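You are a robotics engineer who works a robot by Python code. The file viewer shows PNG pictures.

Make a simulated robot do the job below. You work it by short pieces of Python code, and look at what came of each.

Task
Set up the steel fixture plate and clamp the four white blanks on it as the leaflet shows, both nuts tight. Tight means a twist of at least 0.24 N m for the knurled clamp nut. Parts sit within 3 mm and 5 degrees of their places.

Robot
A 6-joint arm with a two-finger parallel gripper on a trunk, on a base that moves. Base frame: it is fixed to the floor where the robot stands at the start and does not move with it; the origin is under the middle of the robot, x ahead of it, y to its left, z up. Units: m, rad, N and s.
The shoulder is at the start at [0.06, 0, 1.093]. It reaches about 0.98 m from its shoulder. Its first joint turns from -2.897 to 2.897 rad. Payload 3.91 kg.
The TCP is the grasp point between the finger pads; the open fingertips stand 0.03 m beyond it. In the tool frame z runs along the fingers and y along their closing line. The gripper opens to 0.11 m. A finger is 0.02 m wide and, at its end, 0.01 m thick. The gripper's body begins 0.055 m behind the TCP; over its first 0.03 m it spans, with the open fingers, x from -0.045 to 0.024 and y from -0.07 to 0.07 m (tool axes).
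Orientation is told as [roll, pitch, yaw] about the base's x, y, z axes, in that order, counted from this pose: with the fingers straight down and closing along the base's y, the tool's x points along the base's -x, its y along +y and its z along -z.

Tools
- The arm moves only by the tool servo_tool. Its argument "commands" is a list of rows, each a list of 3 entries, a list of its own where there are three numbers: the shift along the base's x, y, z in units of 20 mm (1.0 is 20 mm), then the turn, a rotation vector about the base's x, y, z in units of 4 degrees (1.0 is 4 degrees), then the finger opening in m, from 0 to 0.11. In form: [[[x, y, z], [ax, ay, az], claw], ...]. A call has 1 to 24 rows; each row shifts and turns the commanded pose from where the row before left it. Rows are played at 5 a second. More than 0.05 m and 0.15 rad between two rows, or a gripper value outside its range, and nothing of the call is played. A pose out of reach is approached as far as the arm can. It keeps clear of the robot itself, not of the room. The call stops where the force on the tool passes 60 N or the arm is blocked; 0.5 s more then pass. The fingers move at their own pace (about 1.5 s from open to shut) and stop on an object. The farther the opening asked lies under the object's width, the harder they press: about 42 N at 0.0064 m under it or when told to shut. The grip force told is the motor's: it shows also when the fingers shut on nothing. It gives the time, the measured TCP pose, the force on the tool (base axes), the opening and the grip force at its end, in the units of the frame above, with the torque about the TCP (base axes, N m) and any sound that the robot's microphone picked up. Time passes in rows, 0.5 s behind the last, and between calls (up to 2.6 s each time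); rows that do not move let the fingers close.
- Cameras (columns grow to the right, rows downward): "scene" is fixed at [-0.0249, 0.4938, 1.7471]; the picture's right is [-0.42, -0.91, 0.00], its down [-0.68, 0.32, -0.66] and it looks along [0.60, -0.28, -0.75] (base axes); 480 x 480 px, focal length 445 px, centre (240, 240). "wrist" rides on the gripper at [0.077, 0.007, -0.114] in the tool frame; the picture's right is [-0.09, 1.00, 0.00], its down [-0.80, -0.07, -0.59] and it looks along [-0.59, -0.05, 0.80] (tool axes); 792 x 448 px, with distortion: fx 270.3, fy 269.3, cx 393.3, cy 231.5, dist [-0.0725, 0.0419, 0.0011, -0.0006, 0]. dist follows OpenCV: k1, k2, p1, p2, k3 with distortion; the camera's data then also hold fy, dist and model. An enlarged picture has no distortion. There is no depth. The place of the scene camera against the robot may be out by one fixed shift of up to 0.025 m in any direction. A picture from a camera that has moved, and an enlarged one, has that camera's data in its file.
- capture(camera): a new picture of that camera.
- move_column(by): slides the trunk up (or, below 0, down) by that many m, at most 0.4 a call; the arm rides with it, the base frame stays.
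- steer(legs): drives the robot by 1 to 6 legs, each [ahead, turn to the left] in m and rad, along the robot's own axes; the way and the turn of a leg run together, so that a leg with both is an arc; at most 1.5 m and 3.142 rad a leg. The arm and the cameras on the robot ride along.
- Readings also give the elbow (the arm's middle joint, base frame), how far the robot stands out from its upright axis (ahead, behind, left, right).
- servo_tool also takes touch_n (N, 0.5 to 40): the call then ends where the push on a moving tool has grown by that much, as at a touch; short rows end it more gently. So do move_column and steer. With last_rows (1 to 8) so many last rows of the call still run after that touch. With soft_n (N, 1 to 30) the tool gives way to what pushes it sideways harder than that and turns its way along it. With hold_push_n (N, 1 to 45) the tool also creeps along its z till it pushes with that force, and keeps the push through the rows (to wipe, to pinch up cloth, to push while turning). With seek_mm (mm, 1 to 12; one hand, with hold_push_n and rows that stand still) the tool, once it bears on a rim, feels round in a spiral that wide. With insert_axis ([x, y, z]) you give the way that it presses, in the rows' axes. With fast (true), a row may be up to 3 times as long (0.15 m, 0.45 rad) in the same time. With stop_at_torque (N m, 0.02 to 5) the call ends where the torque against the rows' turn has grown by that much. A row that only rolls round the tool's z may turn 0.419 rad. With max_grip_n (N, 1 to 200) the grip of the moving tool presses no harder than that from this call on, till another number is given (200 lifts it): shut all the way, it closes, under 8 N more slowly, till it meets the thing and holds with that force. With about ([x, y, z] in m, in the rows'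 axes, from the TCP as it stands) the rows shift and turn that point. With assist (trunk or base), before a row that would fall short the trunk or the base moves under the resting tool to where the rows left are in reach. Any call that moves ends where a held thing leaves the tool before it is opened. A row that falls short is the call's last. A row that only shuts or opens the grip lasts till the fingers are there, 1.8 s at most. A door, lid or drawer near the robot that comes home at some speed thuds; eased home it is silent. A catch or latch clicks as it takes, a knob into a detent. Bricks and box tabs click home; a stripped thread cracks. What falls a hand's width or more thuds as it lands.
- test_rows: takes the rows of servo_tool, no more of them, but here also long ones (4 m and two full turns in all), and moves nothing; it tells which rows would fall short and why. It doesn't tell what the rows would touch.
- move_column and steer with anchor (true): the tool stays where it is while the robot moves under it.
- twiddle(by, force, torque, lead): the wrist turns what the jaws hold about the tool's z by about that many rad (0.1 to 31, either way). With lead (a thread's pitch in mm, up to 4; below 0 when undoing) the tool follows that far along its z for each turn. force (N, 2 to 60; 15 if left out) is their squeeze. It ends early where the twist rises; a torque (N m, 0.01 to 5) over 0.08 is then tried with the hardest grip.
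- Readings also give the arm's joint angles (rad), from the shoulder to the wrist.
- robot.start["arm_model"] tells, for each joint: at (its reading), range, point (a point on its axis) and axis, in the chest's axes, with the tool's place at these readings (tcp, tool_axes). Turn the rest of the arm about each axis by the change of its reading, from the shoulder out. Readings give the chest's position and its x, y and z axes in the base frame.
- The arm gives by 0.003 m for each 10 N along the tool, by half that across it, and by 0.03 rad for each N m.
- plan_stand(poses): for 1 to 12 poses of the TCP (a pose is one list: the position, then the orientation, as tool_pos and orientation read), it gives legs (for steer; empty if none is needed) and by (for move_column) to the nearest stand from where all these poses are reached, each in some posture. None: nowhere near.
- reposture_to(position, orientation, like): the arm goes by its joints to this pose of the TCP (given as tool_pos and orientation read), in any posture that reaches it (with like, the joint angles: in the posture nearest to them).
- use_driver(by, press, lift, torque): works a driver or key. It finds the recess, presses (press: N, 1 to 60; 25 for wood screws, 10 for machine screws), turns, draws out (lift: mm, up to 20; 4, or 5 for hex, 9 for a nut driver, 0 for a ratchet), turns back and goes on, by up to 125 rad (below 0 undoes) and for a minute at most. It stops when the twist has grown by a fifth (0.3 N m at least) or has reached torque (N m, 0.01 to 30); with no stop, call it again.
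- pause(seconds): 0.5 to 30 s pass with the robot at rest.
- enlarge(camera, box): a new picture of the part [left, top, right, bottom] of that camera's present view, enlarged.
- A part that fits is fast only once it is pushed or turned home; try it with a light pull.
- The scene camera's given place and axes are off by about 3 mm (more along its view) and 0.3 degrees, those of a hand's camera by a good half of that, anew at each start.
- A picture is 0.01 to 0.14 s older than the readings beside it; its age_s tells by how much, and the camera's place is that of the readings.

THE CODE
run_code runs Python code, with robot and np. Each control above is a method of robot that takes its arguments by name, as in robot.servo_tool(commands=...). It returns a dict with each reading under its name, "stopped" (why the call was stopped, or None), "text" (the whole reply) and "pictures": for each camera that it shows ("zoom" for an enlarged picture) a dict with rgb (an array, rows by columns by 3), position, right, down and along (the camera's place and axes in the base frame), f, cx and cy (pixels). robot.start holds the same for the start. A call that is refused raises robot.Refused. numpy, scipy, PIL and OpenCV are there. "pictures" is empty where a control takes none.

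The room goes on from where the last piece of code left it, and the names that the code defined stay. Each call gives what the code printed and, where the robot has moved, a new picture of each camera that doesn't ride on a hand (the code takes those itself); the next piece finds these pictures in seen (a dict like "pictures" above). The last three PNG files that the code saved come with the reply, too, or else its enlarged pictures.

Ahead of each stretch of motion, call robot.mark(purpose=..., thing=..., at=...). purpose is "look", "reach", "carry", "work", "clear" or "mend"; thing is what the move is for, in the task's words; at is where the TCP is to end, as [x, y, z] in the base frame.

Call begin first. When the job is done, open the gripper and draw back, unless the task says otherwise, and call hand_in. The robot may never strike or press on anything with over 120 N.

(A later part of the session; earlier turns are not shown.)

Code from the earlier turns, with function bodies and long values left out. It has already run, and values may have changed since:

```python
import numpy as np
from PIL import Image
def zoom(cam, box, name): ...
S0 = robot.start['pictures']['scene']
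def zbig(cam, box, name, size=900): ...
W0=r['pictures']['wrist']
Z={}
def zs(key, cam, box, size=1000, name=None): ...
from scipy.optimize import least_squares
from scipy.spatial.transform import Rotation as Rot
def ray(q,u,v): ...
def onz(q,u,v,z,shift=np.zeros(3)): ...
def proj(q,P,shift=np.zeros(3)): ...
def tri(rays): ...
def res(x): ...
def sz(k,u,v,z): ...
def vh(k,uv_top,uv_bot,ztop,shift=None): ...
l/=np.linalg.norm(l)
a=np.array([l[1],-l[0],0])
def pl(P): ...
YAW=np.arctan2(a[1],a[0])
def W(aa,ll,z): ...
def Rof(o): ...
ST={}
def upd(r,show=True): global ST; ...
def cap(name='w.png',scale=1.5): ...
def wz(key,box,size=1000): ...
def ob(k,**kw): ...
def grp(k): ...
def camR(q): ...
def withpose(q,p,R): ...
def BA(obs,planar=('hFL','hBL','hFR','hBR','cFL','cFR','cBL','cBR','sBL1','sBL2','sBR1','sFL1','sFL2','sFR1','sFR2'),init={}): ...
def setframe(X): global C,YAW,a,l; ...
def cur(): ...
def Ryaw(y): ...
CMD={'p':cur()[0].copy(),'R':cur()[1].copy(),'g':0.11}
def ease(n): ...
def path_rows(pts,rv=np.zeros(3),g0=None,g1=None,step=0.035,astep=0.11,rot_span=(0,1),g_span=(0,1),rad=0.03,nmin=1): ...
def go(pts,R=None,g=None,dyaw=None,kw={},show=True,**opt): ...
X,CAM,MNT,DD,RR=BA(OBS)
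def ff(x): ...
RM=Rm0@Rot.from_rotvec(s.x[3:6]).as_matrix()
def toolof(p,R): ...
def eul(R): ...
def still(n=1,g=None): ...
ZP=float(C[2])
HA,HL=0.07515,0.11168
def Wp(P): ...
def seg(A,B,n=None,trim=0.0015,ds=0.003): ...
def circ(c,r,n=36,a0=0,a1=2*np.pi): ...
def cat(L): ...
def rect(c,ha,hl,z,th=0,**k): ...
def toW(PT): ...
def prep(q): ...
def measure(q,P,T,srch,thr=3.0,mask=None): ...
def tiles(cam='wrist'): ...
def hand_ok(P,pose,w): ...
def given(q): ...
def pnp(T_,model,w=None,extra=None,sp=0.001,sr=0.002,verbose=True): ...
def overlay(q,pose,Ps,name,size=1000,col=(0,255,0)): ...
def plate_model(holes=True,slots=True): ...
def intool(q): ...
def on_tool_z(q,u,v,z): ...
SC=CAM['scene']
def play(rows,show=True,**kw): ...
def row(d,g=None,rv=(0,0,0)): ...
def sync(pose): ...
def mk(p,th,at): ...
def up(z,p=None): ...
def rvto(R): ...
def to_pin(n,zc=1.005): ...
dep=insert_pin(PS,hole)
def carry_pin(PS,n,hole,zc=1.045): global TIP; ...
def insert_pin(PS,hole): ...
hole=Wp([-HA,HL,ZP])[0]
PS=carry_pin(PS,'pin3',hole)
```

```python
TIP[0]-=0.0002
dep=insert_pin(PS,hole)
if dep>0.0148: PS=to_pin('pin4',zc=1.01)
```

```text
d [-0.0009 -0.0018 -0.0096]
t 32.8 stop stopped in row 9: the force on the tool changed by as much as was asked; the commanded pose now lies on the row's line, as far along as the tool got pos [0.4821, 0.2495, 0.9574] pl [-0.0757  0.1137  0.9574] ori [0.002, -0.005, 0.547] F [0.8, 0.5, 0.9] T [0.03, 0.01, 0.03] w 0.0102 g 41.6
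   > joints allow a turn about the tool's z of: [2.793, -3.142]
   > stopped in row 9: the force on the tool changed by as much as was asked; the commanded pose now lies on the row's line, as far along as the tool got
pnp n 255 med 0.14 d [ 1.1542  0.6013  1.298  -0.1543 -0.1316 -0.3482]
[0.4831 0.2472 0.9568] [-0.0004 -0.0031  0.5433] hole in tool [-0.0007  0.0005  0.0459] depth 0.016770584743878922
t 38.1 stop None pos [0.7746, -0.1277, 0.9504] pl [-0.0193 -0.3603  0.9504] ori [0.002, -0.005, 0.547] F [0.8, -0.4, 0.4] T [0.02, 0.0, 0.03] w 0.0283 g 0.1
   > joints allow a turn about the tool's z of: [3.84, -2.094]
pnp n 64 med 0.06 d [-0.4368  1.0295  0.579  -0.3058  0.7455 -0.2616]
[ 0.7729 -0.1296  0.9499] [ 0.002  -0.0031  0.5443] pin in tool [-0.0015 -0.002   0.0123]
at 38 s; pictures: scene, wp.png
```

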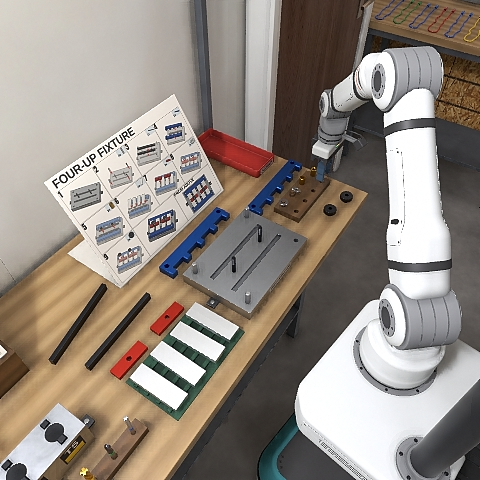

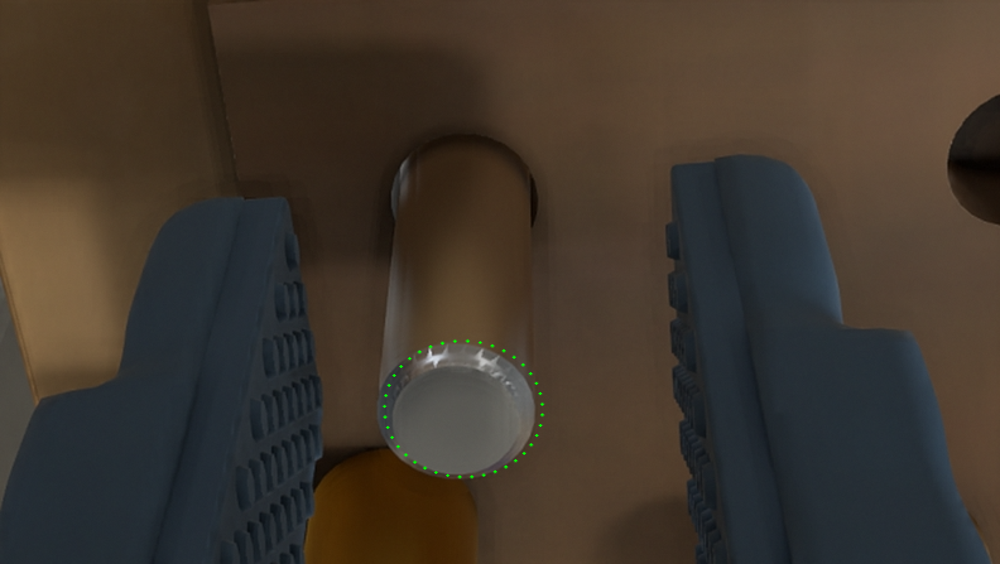

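```python
t,R=sync(PS)
top=on_tool_z(Z['wp'],457,420,0.0133); print(top)
d=R@np.array([top[0]+0.0003,top[1],0]); mk('reach','dowel pin',t+d)
play([row(d),row([0,0,0],0.0)],show=True)
q=wz('wp2',[326,150,458,225])
hole=Wp([-HA,-HL,ZP])[0]
TIP=np.array([-0.0004,0.0003,0.0633])
tgt=up(ZP+TIP[2]+0.010,hole); mk('carry','dowel pin',tgt)
go([up(1.02),up(1.02,tgt),tgt],R=Ryaw(YAW),step=0.032,rad=0.03,rot_span=(0.2,0.9))
T_=tiles(); PS=pnp(T_,plate_model()); t,R=toolof(*PS); print(t,eul(R),'hole in tool',R.T@(hole-t))
q=wz('wh',[326,140,458,215]); overlay(q,PS,[plate_model()[0],t+cat([circ(TIP-[0,0,0.001],0.00595,40),circ(TIP-[0,0.0003,0.049],0.00595,40)])[0]@R.T],'wh.png');
```

```text
[-0.0017 -0.0025  0.0133]
t 38.9 stop None pos [0.7759, -0.1293, 0.9509] pl [-0.019  -0.3623  0.9509] ori [0.002, -0.005, 0.547] F [0.9, 0.4, 1.0] T [0.02, -0.02, 0.02] w 0.0102 g 41.8
   > joints allow a turn about the tool's z of: [3.84, -2.094]
t 41.6 stop None pos [0.6, 0.0588, 0.9828] pl [-0.0728 -0.1105  0.9828] ori [-0.001, -0.001, 0.536] F [-0.5, 0.1, 0.1] T [-0.04, -0.01, 0.02] w 0.0102 g 42.5
   > joints allow a turn about the tool's z of: [3.491, -2.443]
pnp n 324 med 0.15 d [-1.0424 -0.0343 -0.632   0.68    1.5898 -0.0541]
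[0.6008 0.0566 0.9823] [-0.0015  0.0004  0.5345] hole in tool [0.0019 0.0012 0.0714]
at 42 s; pictures: scene, wp2.png, wh.png
```

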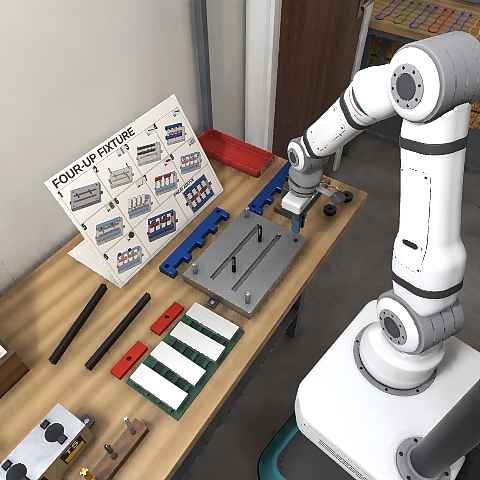

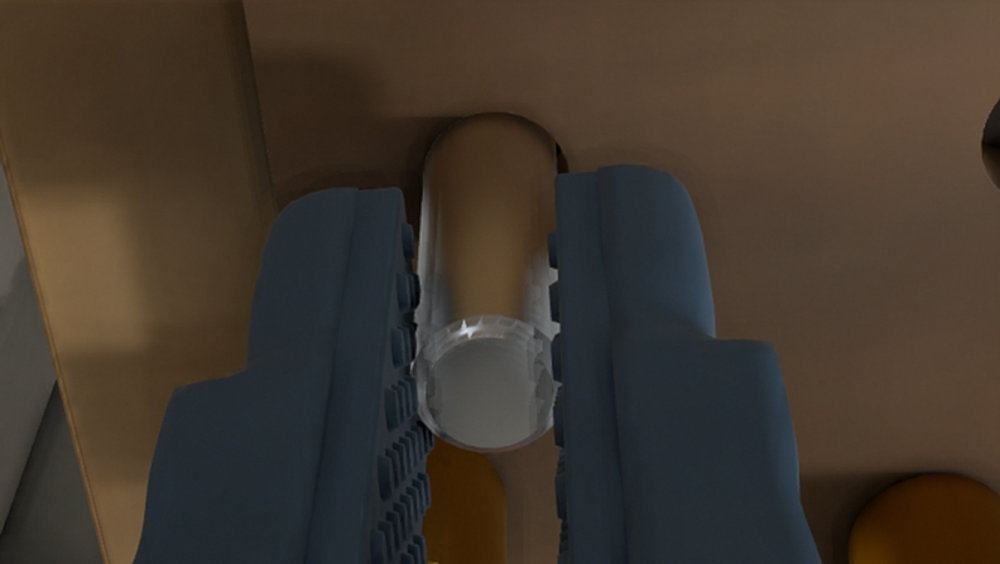

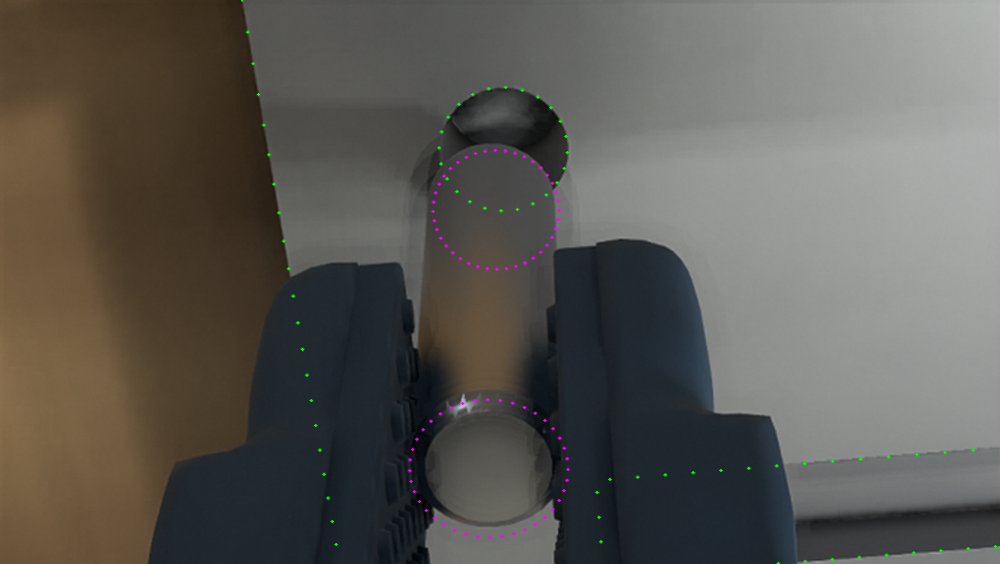

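```python
TIP=np.array([0.0,-0.0001,0.064])
dep=insert_pin(PS,hole)
zs('s6','scene',[170,190,320,340],1000); zs('s6p','scene',[40,270,170,400],1000);
```

```text
d [-0.0022  0.0001 -0.0074]
t 43.8 stop stopped in row 9: the force on the tool changed by as much as was asked; the commanded pose now lies on the row's line, as far along as the tool got pos [0.5983, 0.0581, 0.958] pl [-0.0747 -0.1102  0.958 ] ori [0.001, -0.007, 0.537] F [1.4, 1.9, 1.7] T [0.14, -0.04, -0.01] w 0.0102 g 42.2
   > joints allow a turn about the tool's z of: [3.491, -2.443]
   > stopped in row 9: the force on the tool changed by as much as was asked; the commanded pose now lies on the row's line, as far along as the tool got
pnp n 313 med 0.11 d [-0.1274 -0.9033  1.3365 -0.6155  1.1191 -0.5972]
[0.5988 0.0564 0.9583] [-0.0012 -0.0015  0.5352] hole in tool [0.0001 0.0003 0.0475] depth 0.016542348067561455
at 44 s; pictures: scene, s6.png, s6p.png
```

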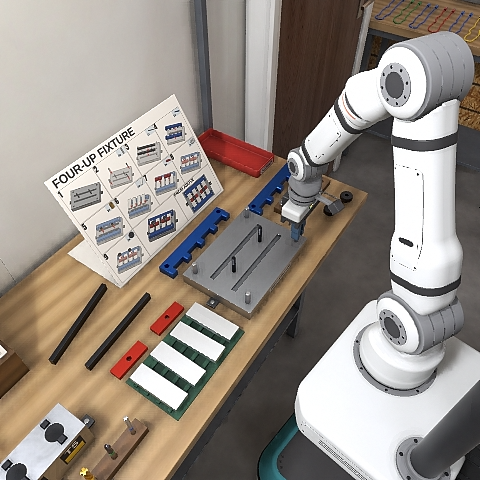

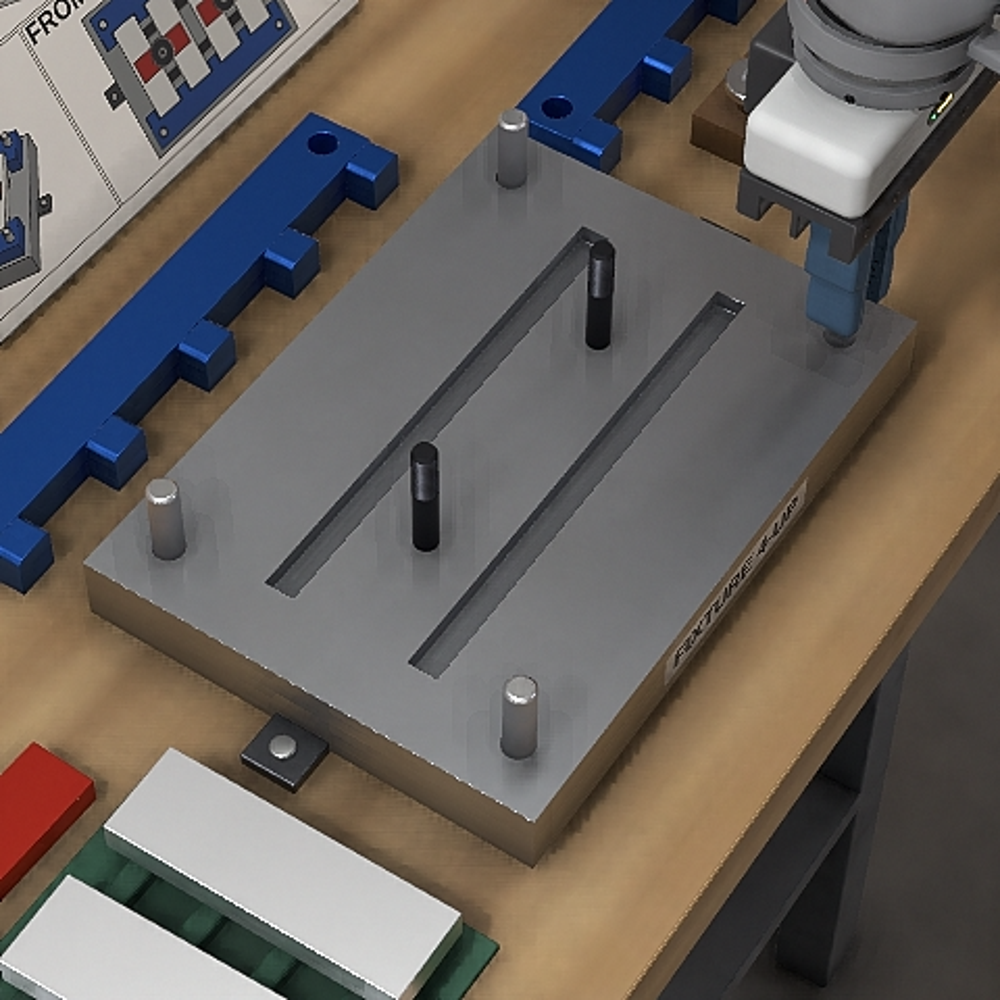

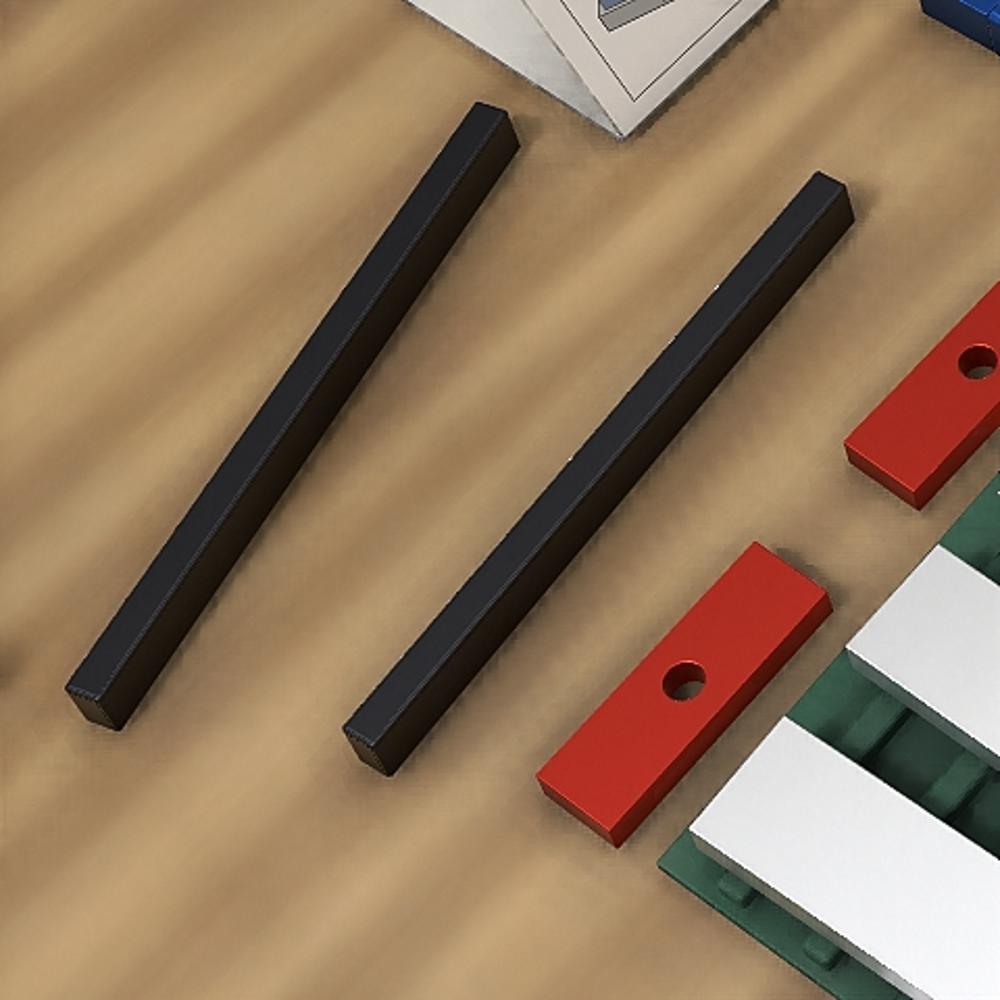

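```python
def stiles(boxes): return [dict(robot.enlarge(camera='scene',box=b)['pictures']['zoom']) for b in boxes]
def sgrid(x0,y0,x1,y1,s=80,ov=8):
    xs=np.linspace(x0,max(x0,x1-s),int(np.ceil(max(x1-x0-s,0)/(s-ov)))+1); ys=np.linspace(y0,max(y0,y1-s),int(np.ceil(max(y1-y0-s,0)/(s-ov)))+1)
    return stiles([[int(x),int(y),int(x)+s,int(y)+s] for y in ys for x in xs])
def fit(views,model,x0,sig,srchs=(10,5,3,2),verbose=True,thr=3.0):
    """views: list of (image, pose, maskfn); model(x)->(P,T) in the base frame."""
    x0=np.array(x0,float);sig=np.array(sig,float);x=x0.copy()
    V=[]
    for v in views: prep(v[0]); V.append((withpose(v[0],*v[1]),v[2] if len(v)>2 else None))
    for srch in srchs:
        P,T=model(x); M=[measure(q,P,T,srch,thr=thr,mask=(m(P) if m else None)) for q,m in V]
        def f(x):
            P,T=model(x); return np.concatenate([((proj(q,P[i])-uv)*n).sum(1) for (q,_),(i,uv,n) in zip(V,M) if len(i)])
        sc=max(srch/6,0.4)
        def ff(x):
            r=f(x)/sc; return np.r_[np.sign(r)*np.sqrt(np.log1p(r*r))*0.5,(x-x0)/sig]
        x=least_squares(ff,x,x_scale=1e-3).x
    r=f(x)
    if verbose: print('fit n',len(r),'med',np.median(np.abs(r)).round(2),x)
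    return x
def boxsil(c,ha,hl,z0,z1,th,eye,top=True,ch=0.0):
    """top outline plus bottom and upright edges that face the eye (plate coordinates)."""
    Rz=np.array([[np.cos(th),-np.sin(th)],[np.sin(th),np.cos(th)]]);e=Rz.T@(pl(eye)[:2]-c[:2])
    S=((1,1),(-1,1),(-1,-1),(1,-1));K=[np.array(c[:2])+Rz@[sa*ha,sl*hl] for sa,sl in S]
    vis=[e[1]>0,e[0]<0,e[1]<0,e[0]>0];L=[]
    for i in range(4):
        A,B=K[i],K[(i+1)%4];n=8 if (i%2==0)==(ha<hl) else 40
        if vis[i]:
            L.append(seg(np.r_[A,z0],np.r_[B,z0],n))
            if top: L.append(seg(np.r_[A,z1],np.r_[B,z1],n))
        else: L.append(seg(np.r_[A,z1],np.r_[B,z1],n))
        if vis[i]!=vis[i-1]: L.append(seg(np.r_[A,z0],np.r_[A,z1],6))
    return cat(L)
ZB=ZP-0.030
TS=sgrid(40,275,160,378)
PAR={}
for n,x0 in (('p1',[0.2138,0.3571,0.243]),('p2',[0.1257,0.3206,0.076])):
    m=lambda x: toW(boxsil(x[:2],x[3],x[4],ZB,ZB+x[5],x[2],SC[0],top=False))
    x=fit([(q,SC) for q in TS],m,x0+[0.006,0.1045,0.02],[0.003,0.003,0.03,0.002,0.003,0.002]); PAR[n]=x
overlay(Z['s6p'],SC,[m(PAR['p1'])[0],m(PAR['p2'])[0]],'o.png',1300)
pw=robot.capture(camera='wrist')
q1=withpose(Z['w1a'],*CAM[grp('w1a')]); qs=withpose(S0,*SC)
qf=withpose(W0,*CAM[grp('w1a')])
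print('leaflet TL',[pl(tri([ray(qs,42.5,178),ray(qf,1108/1.5,549/1.5)])[0])], 'BL',pl(onz(withpose(Z['s0p'],*SC),620,138,ZB)),'BR',pl(onz(withpose(Z['s0c'],*SC),461,250,ZB)))
```

```text
fit n 237 med 0.04 [0.2144 0.3563 0.2409 0.0054 0.1041 0.0192]
fit n 243 med 0.05 [0.1261 0.3204 0.0771 0.0054 0.1042 0.0196]
leaflet TL [array([0.3585, 0.2322, 1.1493])] BL [0.2106 0.2341 0.8808] BR [ 0.2064 -0.1889  0.8808]
at 44 s; pictures: o.png
```

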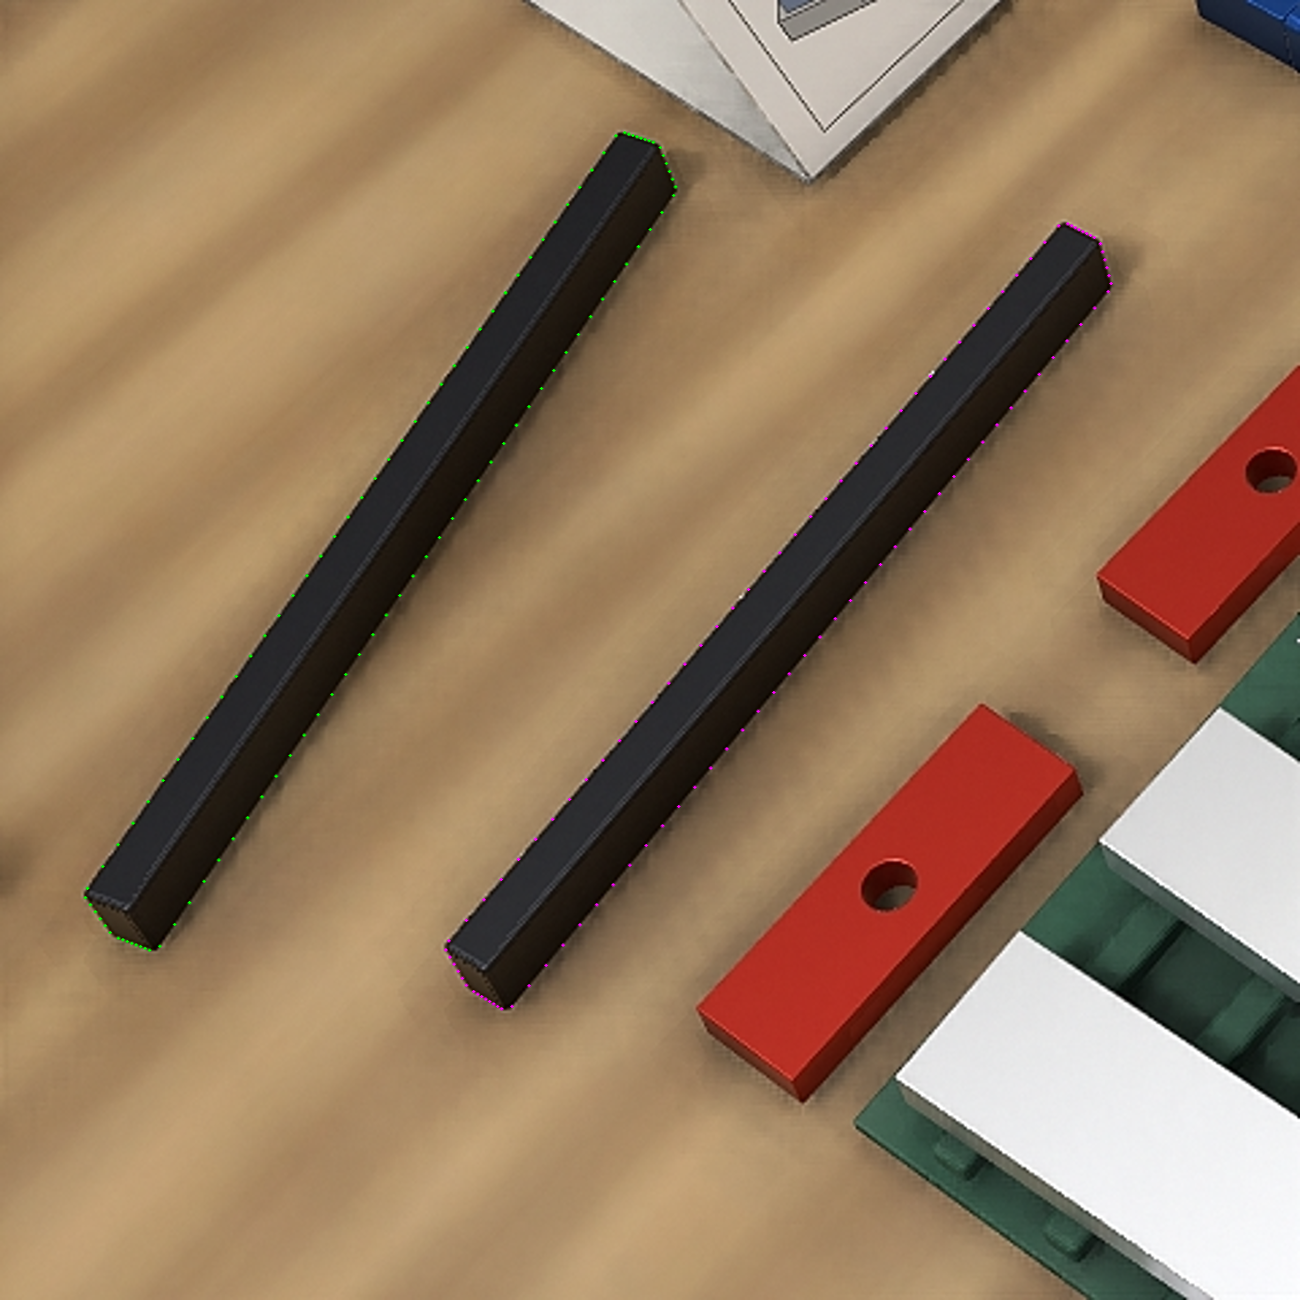

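```python
zs('s6b','scene',[105,290,255,440],1000)
qs=withpose(Z['s6b'],*SC); qe=withpose(Z['w1e'],*CAM[grp('w1e')])
for uvs,uvw in (((604,81),(279,306)),((538,159),(396,277)),((502,208),(464,254)),((432,293),(588,222)),((381,338),(656,215)),((300,427),(782,187)),((247,487),(867,167))):
    P,e=tri([ray(qs,*uvs),ray(qe,*uvw)]); print(pl(P),e[0])
BL0=[[(604,81),(538,159),(833,333),(895,246)],[(502,208),(432,293),(738,473),(803,379)],[(381,338),(300,427),(597,636),(674,540)],[(247,487),(165,586),(476,796),(553,692)]]
TS2=sgrid(105,295,250,425)
BLK=[]
zb0=pl(P)[2]
for cs in BL0:
    K=np.array([pl(onz(qs,*uv,zb0)) for uv in cs]); c=K.mean(0); u=K[0]+K[1]-K[2]-K[3]
    m=lambda x: toW(rect(x[:2],x[3],x[4],x[5],x[2],ds=0.002) if 0 else cat([seg(A,B,20) for A,B in rsegs(x)]))
    def rsegs(x):
        Rz=np.array([[np.cos(x[2]),-np.sin(x[2])],[np.sin(x[2]),np.cos(x[2])]]);K=[np.r_[x[:2]+Rz@[sa*x[3],sl*x[4]],x[5]] for sa,sl in((1,1),(-1,1),(-1,-1),(1,-1))]
        return [(K[i],K[(i+1)%4]) for i in range(4)]
    x=fit([(q,SC) for q in TS2]+[(Z['w1e'],CAM[grp('w1e')])],m,[c[0],c[1],np.arctan2(u[1],u[0]),np.linalg.norm(u)/4,0.018,zb0],[.003,.003,.03,.002,.002,.002],srchs=(5,3,2)); BLK.append(x)
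print('blank h',vh('s6b',(476,796),(479,813),zb0))
STR=[]
def mstrap(x): return toW(cat([seg(A,B,20) for A,B in rsegs(x)]+[circ((x[0],x[1],x[5]),x[6],24)]))
for n in ('st1','st2'):
    c=pl(X[n]); x=fit([(q,SC) for q in TS2]+[(Z['w1e'],CAM[grp('w1e')])],mstrap,[c[0],c[1],0,0.013,0.0425,c[2],0.0055],[.003,.003,.05,.002,.002,.002,.001],srchs=(8,4,3,2)); STR.append(x)
overlay(Z['s6b'],SC,[np.vstack([m(x)[0] for x in BLK]),np.vstack([mstrap(x)[0] for x in STR])],'o.png',1300);
```

```text
[0.0246 0.1766 0.9056] 0.00011818668548337913
[0.0238 0.2138 0.9061] 0.0002631832302540662
[0.0219 0.2351 0.9055] 3.0528637959349e-05
[0.0207 0.2725 0.9058] 0.0002115218868576414
[0.0237 0.2942 0.9059] 0.00015236497598961854
[0.0245 0.3321 0.9057] 3.260545817902519e-05
[0.0245 0.3565 0.9058] 1.0315024280488328e-05
fit n 112 med 0.15 [-0.035   0.194   0.0198  0.0596  0.0188  0.9054]
fit n 174 med 0.1 [-0.0381  0.2515  0.0405  0.0596  0.0188  0.9055]
fit n 172 med 0.12 [-0.0351  0.3142 -0.0161  0.0595  0.0189  0.9056]
fit n 139 med 0.08 [-0.0352  0.3743  0.0191  0.0595  0.0189  0.9057]
blank h 0.01294115470134255
fit n 248 med 0.1 [ 0.0602  0.3611 -0.0104  0.0138  0.0426  0.8929  0.0057]
fit n 185 med 0.21 [ 0.0592  0.2384 -0.0297  0.0138  0.0427  0.8928  0.0057]
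at 44 s; pictures: s6b.png, o.png
```

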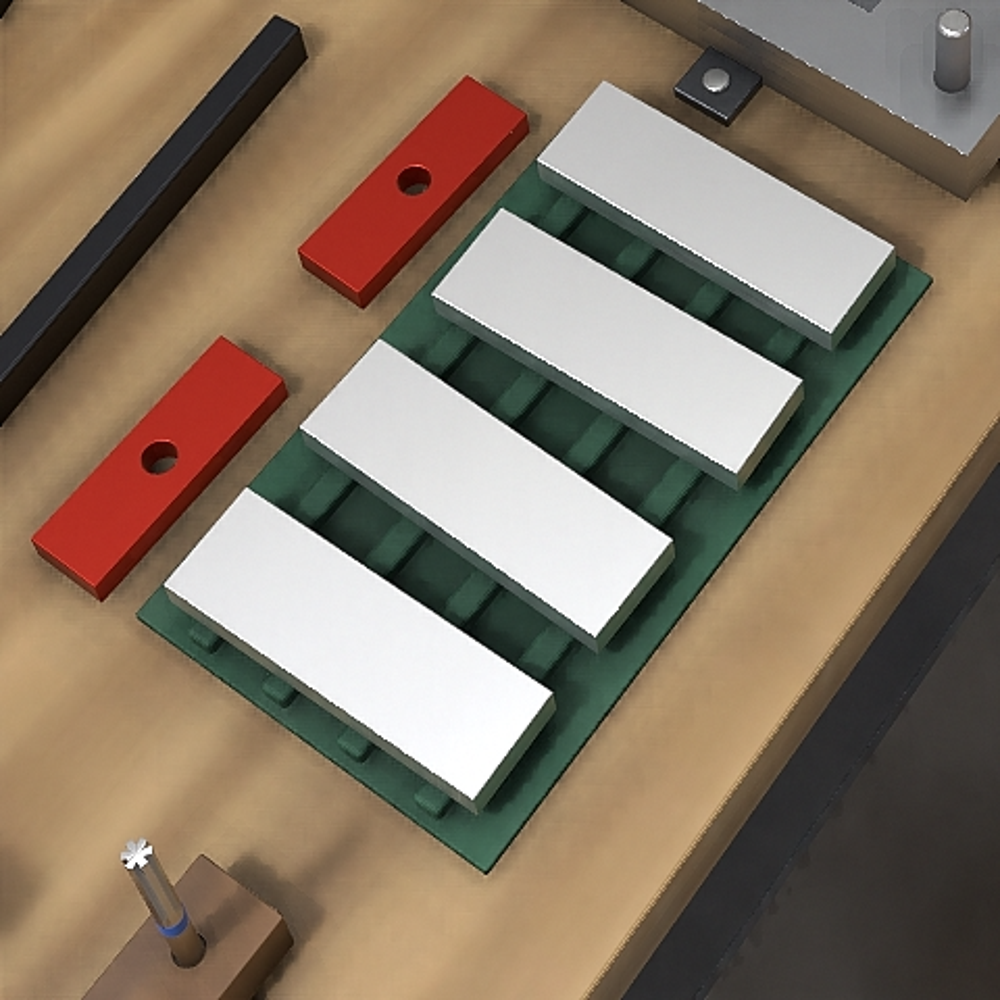

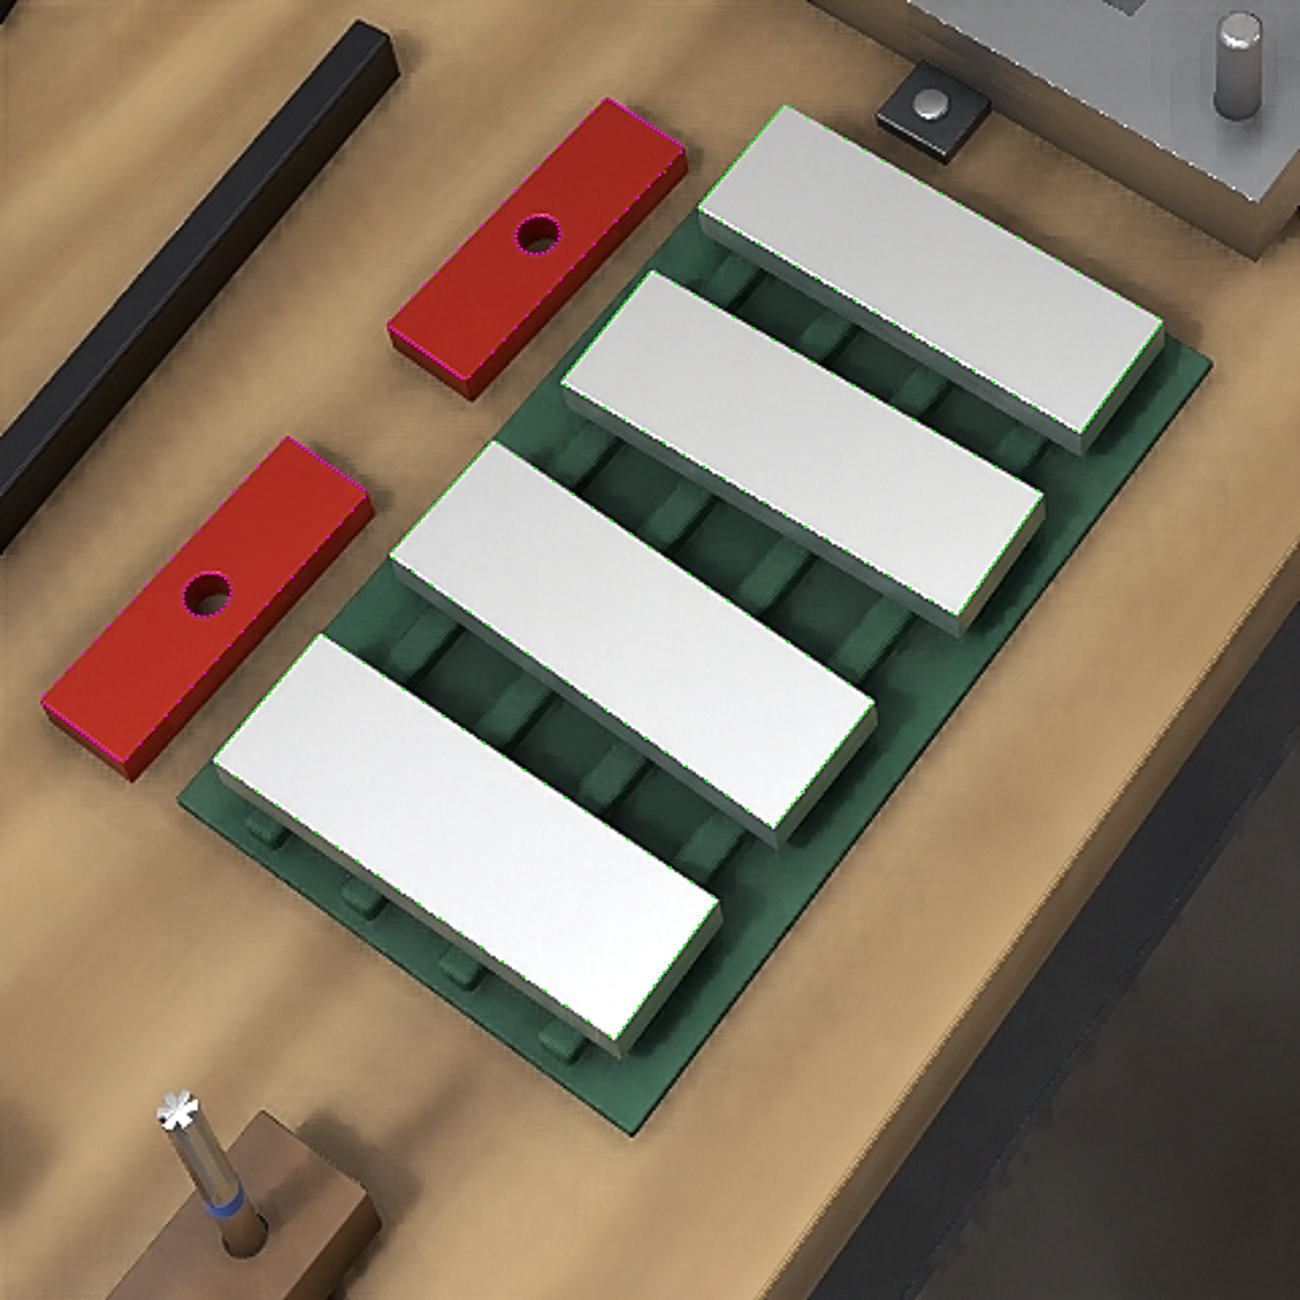

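```python
def mblank(x): return toW(cat([seg(A,B,24) for A,B in rsegs(x)]))
def mpar(x,z0=None): return toW(cat([seg(A,B,40 if i%2 else 5) for i,(A,B) in enumerate(rsegs(np.r_[x[:3],0.0054,0.1042,(ZB if z0 is None else z0)+0.0195]))]))
def left_model(blanks=(0,1,2,3),straps=(0,1),pars=()):
    return cat([mblank(BLK[i]) for i in blanks]+[mstrap(STR[i]) for i in straps]+[mpar(PAR[n]) for n in pars]+[plate_model(holes=False)])
def montage(T_,ps,Ps,name='o.png',w=528):
    ims=[overlay(q,ps,Ps,name,w) for q in T_]
    Image.fromarray(np.vstack([np.hstack(ims[:3]),np.hstack(ims[3:6])])).save(name)
mk('clear','dowel pin',up(CMD['p'][2]+0.02))
play(still(1,0.028),show=False)
x=PAR['p1']; tgt=W(x[0],x[1],0.9213); mk('reach','parallel',tgt)
go([up(1.02),up(1.02,tgt),tgt],R=Ryaw(YAW+np.pi/2+x[2]),step=0.034,rad=0.04,astep=0.11,rot_span=(0.05,0.88))
T_=tiles(); PS=pnp(T_,left_model(pars=('p1','p2')),sp=0.0015); t,R=toolof(*PS); print(pl(t),eul(R)-[0,0,YAW+np.pi/2],'par in tool',R.T@(W(x[0],x[1],0.9008)-t))
montage(T_,PS,left_model(pars=('p1','p2'))[0])
```

```text
t 49.4 stop None pos [0.6057, 0.6077, 0.9232] pl [0.2148 0.3571 0.9232] ori [0.0, 0.004, 2.355] F [-0.1, -0.3, 0.1] T [-0.01, 0.02, 0.0] w 0.0284 g 0.1
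   > joints allow a turn about the tool's z of: [4.363, -1.571]
pnp n 66 med 0.12 d [-0.5237 -2.2398  1.7666 -0.6652 -0.1997  2.168 ]
[0.2143 0.355  0.9235] [-0.0003  0.0066  0.2428] par in tool [-0.0013 -0.0004  0.0227]
at 49 s; pictures: scene, o.png
```

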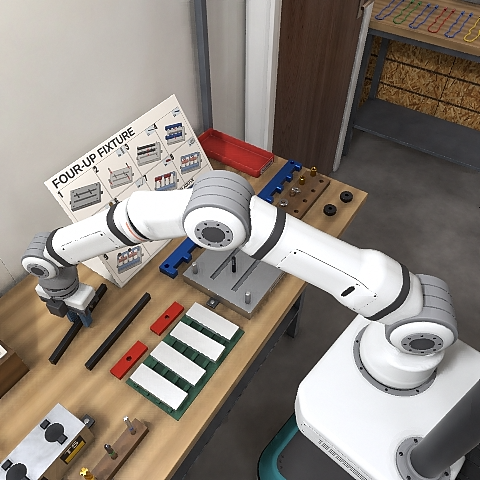

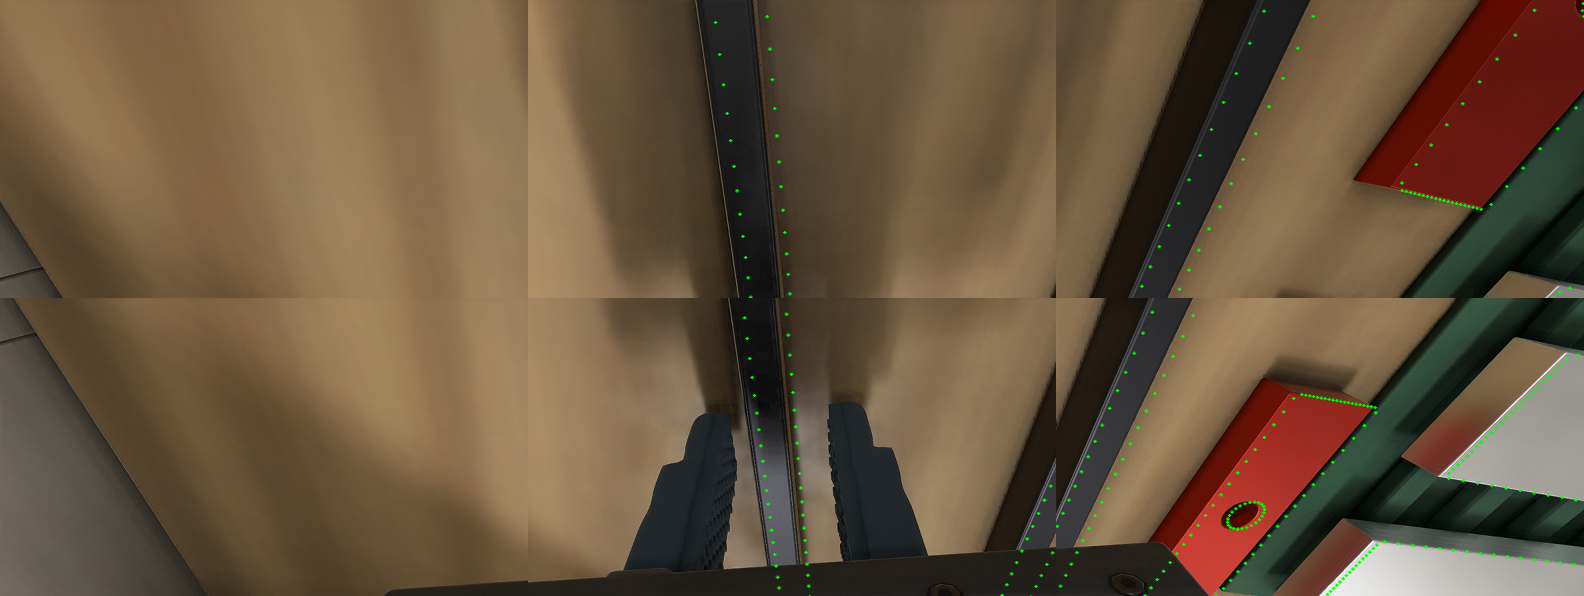

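```python
HIST=[]
WOFF=np.zeros(3)
def given(q):
    R=camR(q); return np.array(q['position'])+R@MNT[:3]+WOFF,R@Rot.from_rotvec(MNT[3:]).as_matrix()
def pnp(T_,model,w=None,sp=0.0015,sr=0.002,verbose=True,x0=None,srchs=(16,8,4,2)):
    P,T=model; p0,R0_=given(T_[0]); x=np.zeros(6) if x0 is None else np.array(x0,float); w=ST['gripper_width'] if w is None else w
    pose=lambda x:(p0+x[:3],Rot.from_rotvec(x[3:]).as_matrix()@R0_)
    mask=hand_ok(P,pose(x),w)
    for q in T_: prep(q)
    for srch in srchs:
        M=[measure(withpose(q,*pose(x)),P,T,srch,mask=mask) for q in T_]
        def f(x):
            ps=pose(x)
            return np.concatenate([((proj(withpose(q,*ps),P[i])-uv)*n).sum(1) for q,(i,uv,n) in zip(T_,M) if len(i)])
        sc=max(srch/4,0.5)
        def ff(x):
            r=f(x)/sc; return np.r_[np.sign(r)*np.sqrt(np.log1p(r*r))*0.5,x[:3]/sp,x[3:]/sr]
        x=least_squares(ff,x,x_scale=1e-3).x
    r=f(x)
    if verbose: print('pnp n',len(r),'med',np.median(np.abs(r)).round(2),'d',x*1000)
    HIST.append(dict(t=ST['t'],gp=np.array(T_[0]['position']),gR=camR(T_[0]),pose=pose(x),tp=np.array(ST['tool_pos']),tR=Rof(ST['orientation']),n=len(r)))
    return pose(x)
mdl=left_model(pars=('p1','p2'))
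PS=pnp(T_,mdl,sp=0.003,x0=np.r_[-0.0028*a+0.0*l,0,0,0],srchs=(20,12,6,3,2)); t,R=toolof(*PS); print(pl(t),eul(R)-[0,0,YAW+np.pi/2],'par in tool',R.T@(W(x[0],x[1],0.9008)-t))
montage(T_,PS,mdl[0])
```

```text
pnp n 161 med 0.21 d [-2.4451 -3.6878  1.1759 -0.5164  1.759   1.1831]
[0.2117 0.3549 0.923 ] [0.001  0.0051 0.2418] par in tool [-0.0008 -0.0029  0.0222]
at 49 s; pictures: o.png
```

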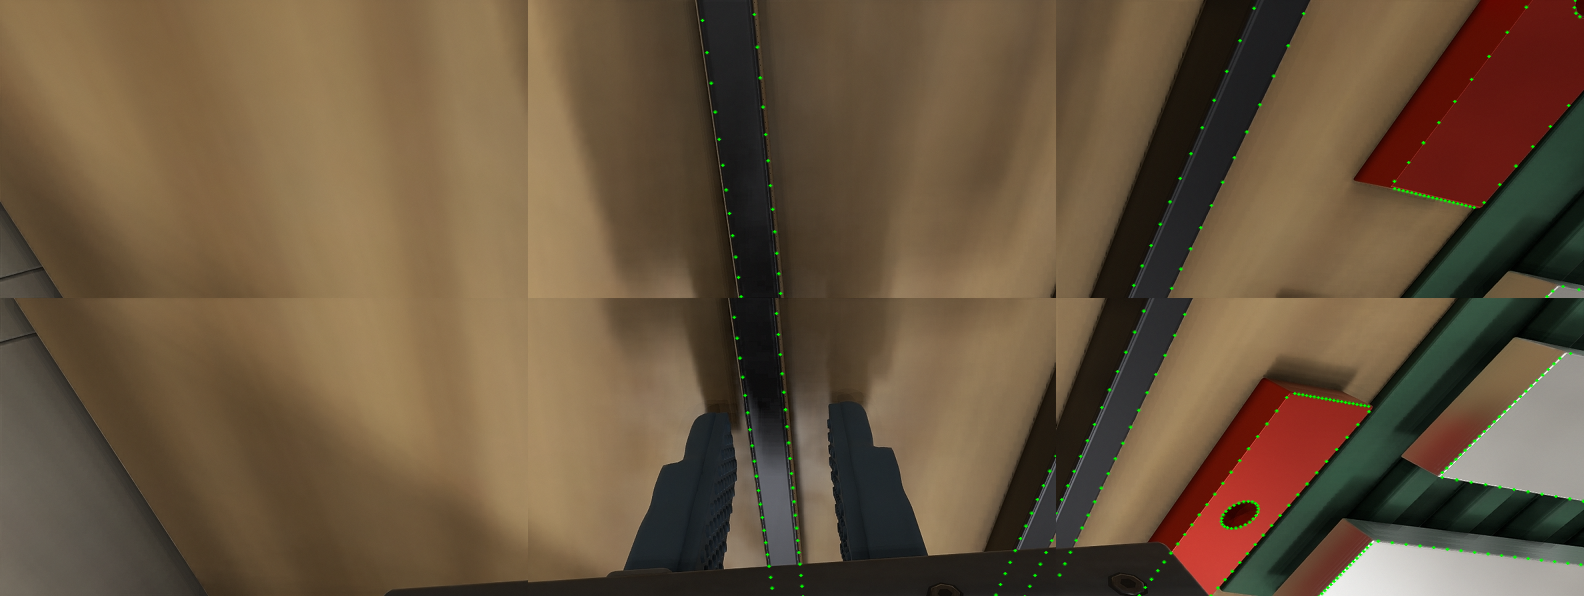

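```python
h=HIST[-1]
R1=Ryaw(YAW)@RM; R2=h['gR']; dd=h['pose'][0]-given(T_[0])[0]
dm=np.linalg.lstsq(np.vstack([R2-R1,np.eye(3)*0.2]),np.r_[dd[0],dd[1],0,0,0,0],rcond=None)[0]
MNT=MNT.copy(); MNT[:3]+=dm; WOFF=-R1@dm+[0,0,0.0003]; print(dm,WOFF)
t,R=sync(PS); x=PAR['p1']; tgt=W(x[0],x[1],0.9213); Rt=Ryaw(YAW+np.pi/2+x[2])
mk('reach','parallel',tgt)
play([row(tgt-t,rv=rvto(Rt)),row([0,0,0]),row([0,0,0],0.0)])
T_=tiles(); mdl=left_model(pars=('p2',)); PS=pnp(T_,mdl); t,R=toolof(*PS); print(pl(t),eul(R)-[0,0,YAW+np.pi/2],'par in tool',R.T@(W(x[0],x[1],0.9008)-t))
montage(T_,PS,left_model(pars=('p1','p2'))[0])
q=zs('s7','scene',[40,295,120,375]); overlay(q,SC,toW(boxsil(x[:2],x[3],x[4],ZB,ZB+x[5],x[2],SC[0],top=False))[0],'s7.png');
```

```text
[0.0026 0.0008 0.0006] [ 0.0002 -0.0028  0.0003]
t 50.6 stop None pos [0.6065, 0.6112, 0.9199] pl [0.2173 0.3596 0.9199] ori [0.003, -0.003, 2.355] F [1.7, 0.1, 0.2] T [-0.04, -0.06, 0.01] w 0.0117 g 41.9
   > mean force: [0.1, 0.04, -0.12]
   > joints allow a turn about the tool's z of: [4.363, -1.571]
pnp n 149 med 0.32 d [-0.5304  1.0173  0.3442  0.5576 -0.0211  0.2345]
[0.2146 0.3564 0.9208] [ 0.0039 -0.0011  0.2424] par in tool [0.0001 0.0001 0.02  ]
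at 51 s; pictures: scene, o.png, s7.png
```

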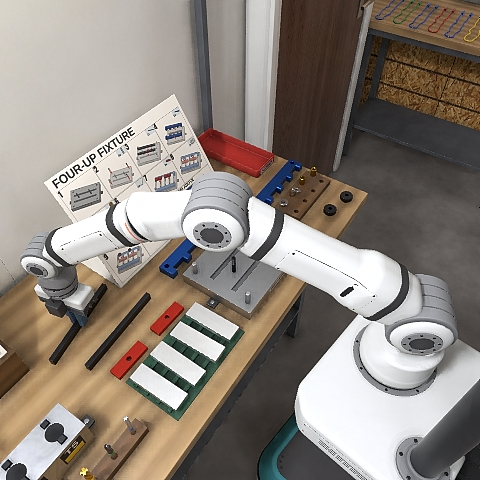

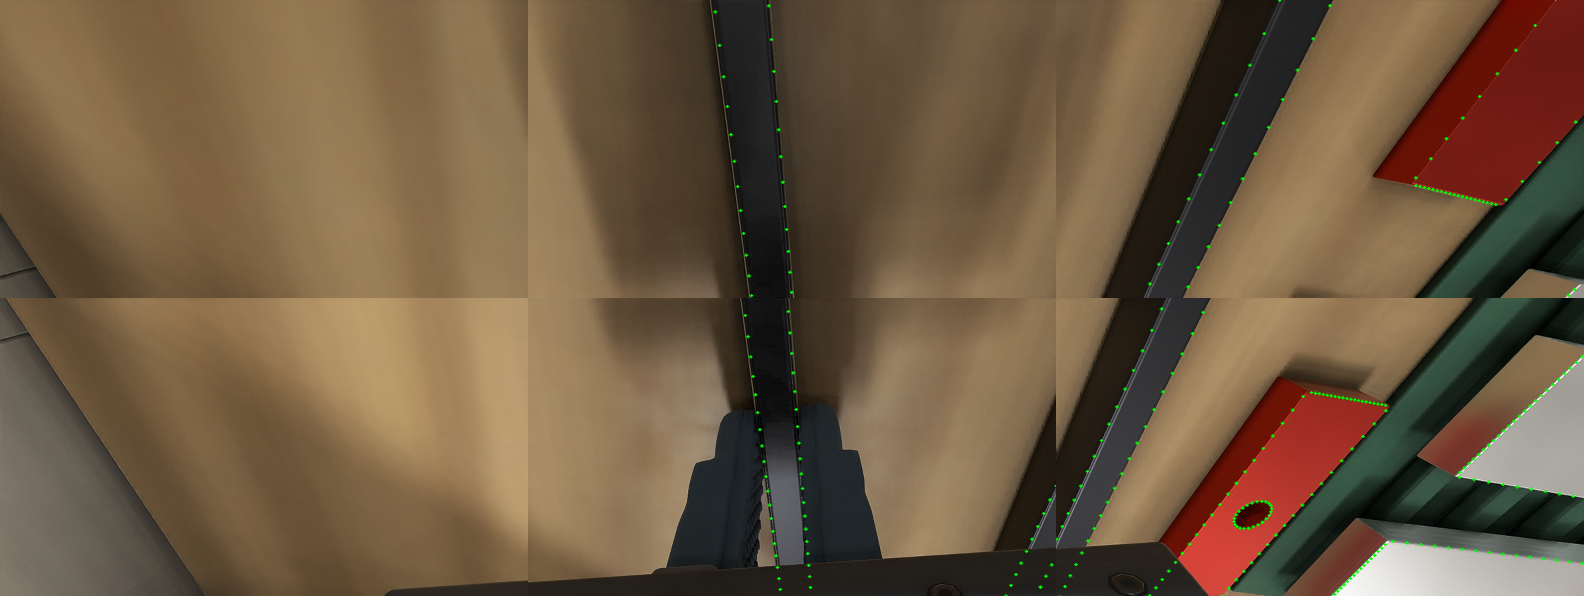

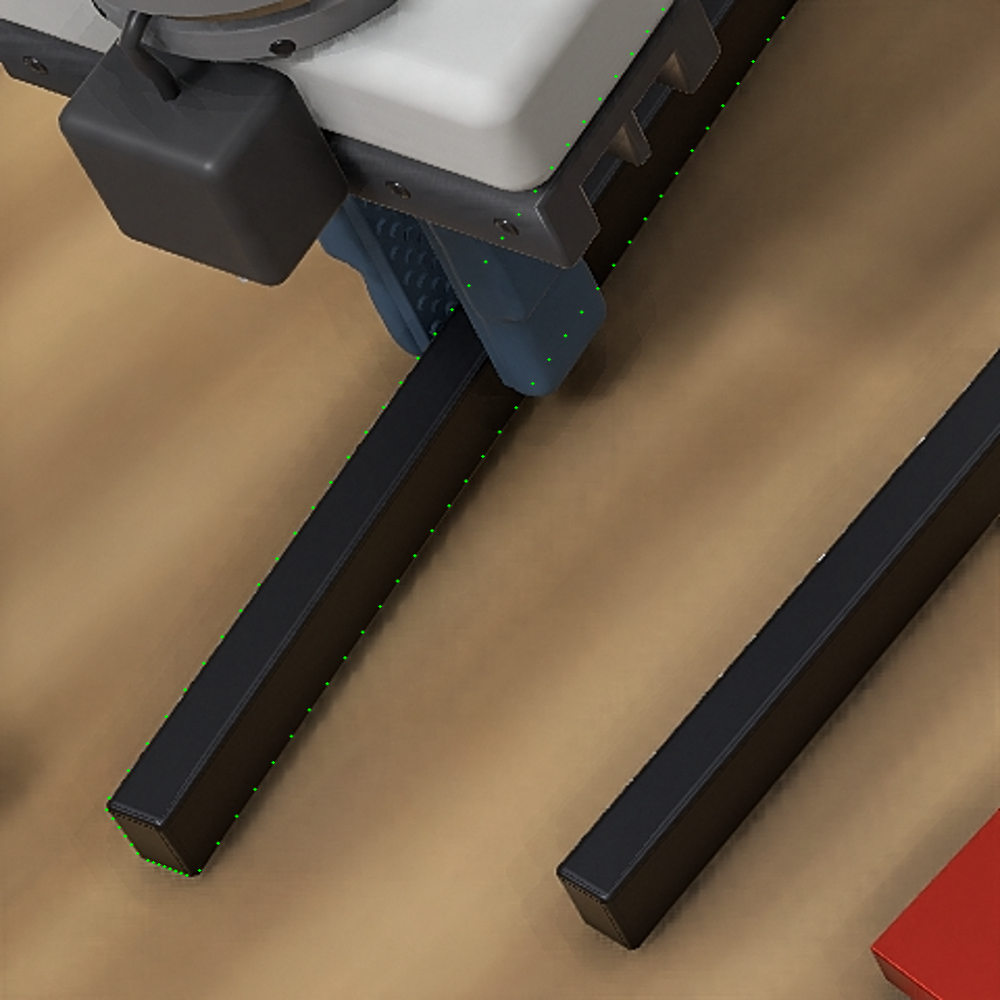

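```python
def Rz(th): return Rot.from_euler('z',th).as_matrix()
def hold(t,R,o,th): return R.T@(o-t),R.T@Rz(YAW+th)
def toolfor(H,o,th):
    R=Rz(YAW+th)@H[1].T; return o-R@H[0],R
def objpose(H,t,R): return t+R@H[0],R@H[1]
def showobj(H,t,R):
    o,Ro=objpose(H,t,R); e=Rot.from_matrix(Rz(YAW).T@Ro).as_rotvec(); print('obj',pl(o),'rot(a,l,z)',e); return o,Ro
def placed(PT,o,Ro): return o+PT[0]@Ro.T,PT[1]@Ro.T
t,R=sync(PS); HP=hold(t,R,W(x[0],x[1],ZB),x[2])
SA=0.03085
tgt,Rt=toolfor(HP,W(SA,0,ZP+0.008),0)
mk('carry','parallel',tgt)
go([up(1.018),W(0.13,0.27,1.018),up(1.018,tgt),tgt],R=Rt,step=0.028,rad=0.035,rot_span=(0.2,0.7))
PARTOP=cat([seg((s*0.0055,-0.104,0.0198),(s*0.0055,0.104,0.0198),60) for s in(1,-1)])
def plate_model2(slots=(1,-1)):
    return toW(cat([rect((0,0),0.0964,0.1345,ZP)]+[rect((s*SA,0),0.0063,0.1052,ZP) for s in slots]+[circ((0,s*0.0579,ZP+0.0514),0.0048,16) for s in ()]))
T_=tiles(); PS=pnp(T_,plate_model2((-1,))); t,R=toolof(*PS); o,Ro=showobj(HP,t,R)
montage(T_,PS,[plate_model2()[0],placed(PARTOP,o,Ro)[0]])
q=zs('s8','scene',[180,225,260,305]); overlay(q,SC,[plate_model2()[0],toW(boxsil(pl(o)[:2],0.0054,0.1042,o[2],o[2]+0.0195,0,SC[0],top=False))[0]],'s8.png');
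```

```text
t 55.2 stop None pos [0.6326, 0.2112, 0.9587] pl [0.0336 0.0033 0.9587] ori [0.003, -0.003, 2.121] F [-1.4, 1.0, -4.4] T [-0.01, 0.0, 0.0] w 0.0117 g 41.8
   > joints allow a turn about the tool's z of: [4.712, -1.222]
pnp n 215 med 0.12 d [ 0.8791  0.5285 -0.5536  0.3836  0.2722 -0.1321]
obj [0.0315 0.     0.919 ] rot(a,l,z) [ 0.0005 -0.003   0.0042]
at 55 s; pictures: scene, o.png, s8.png
```

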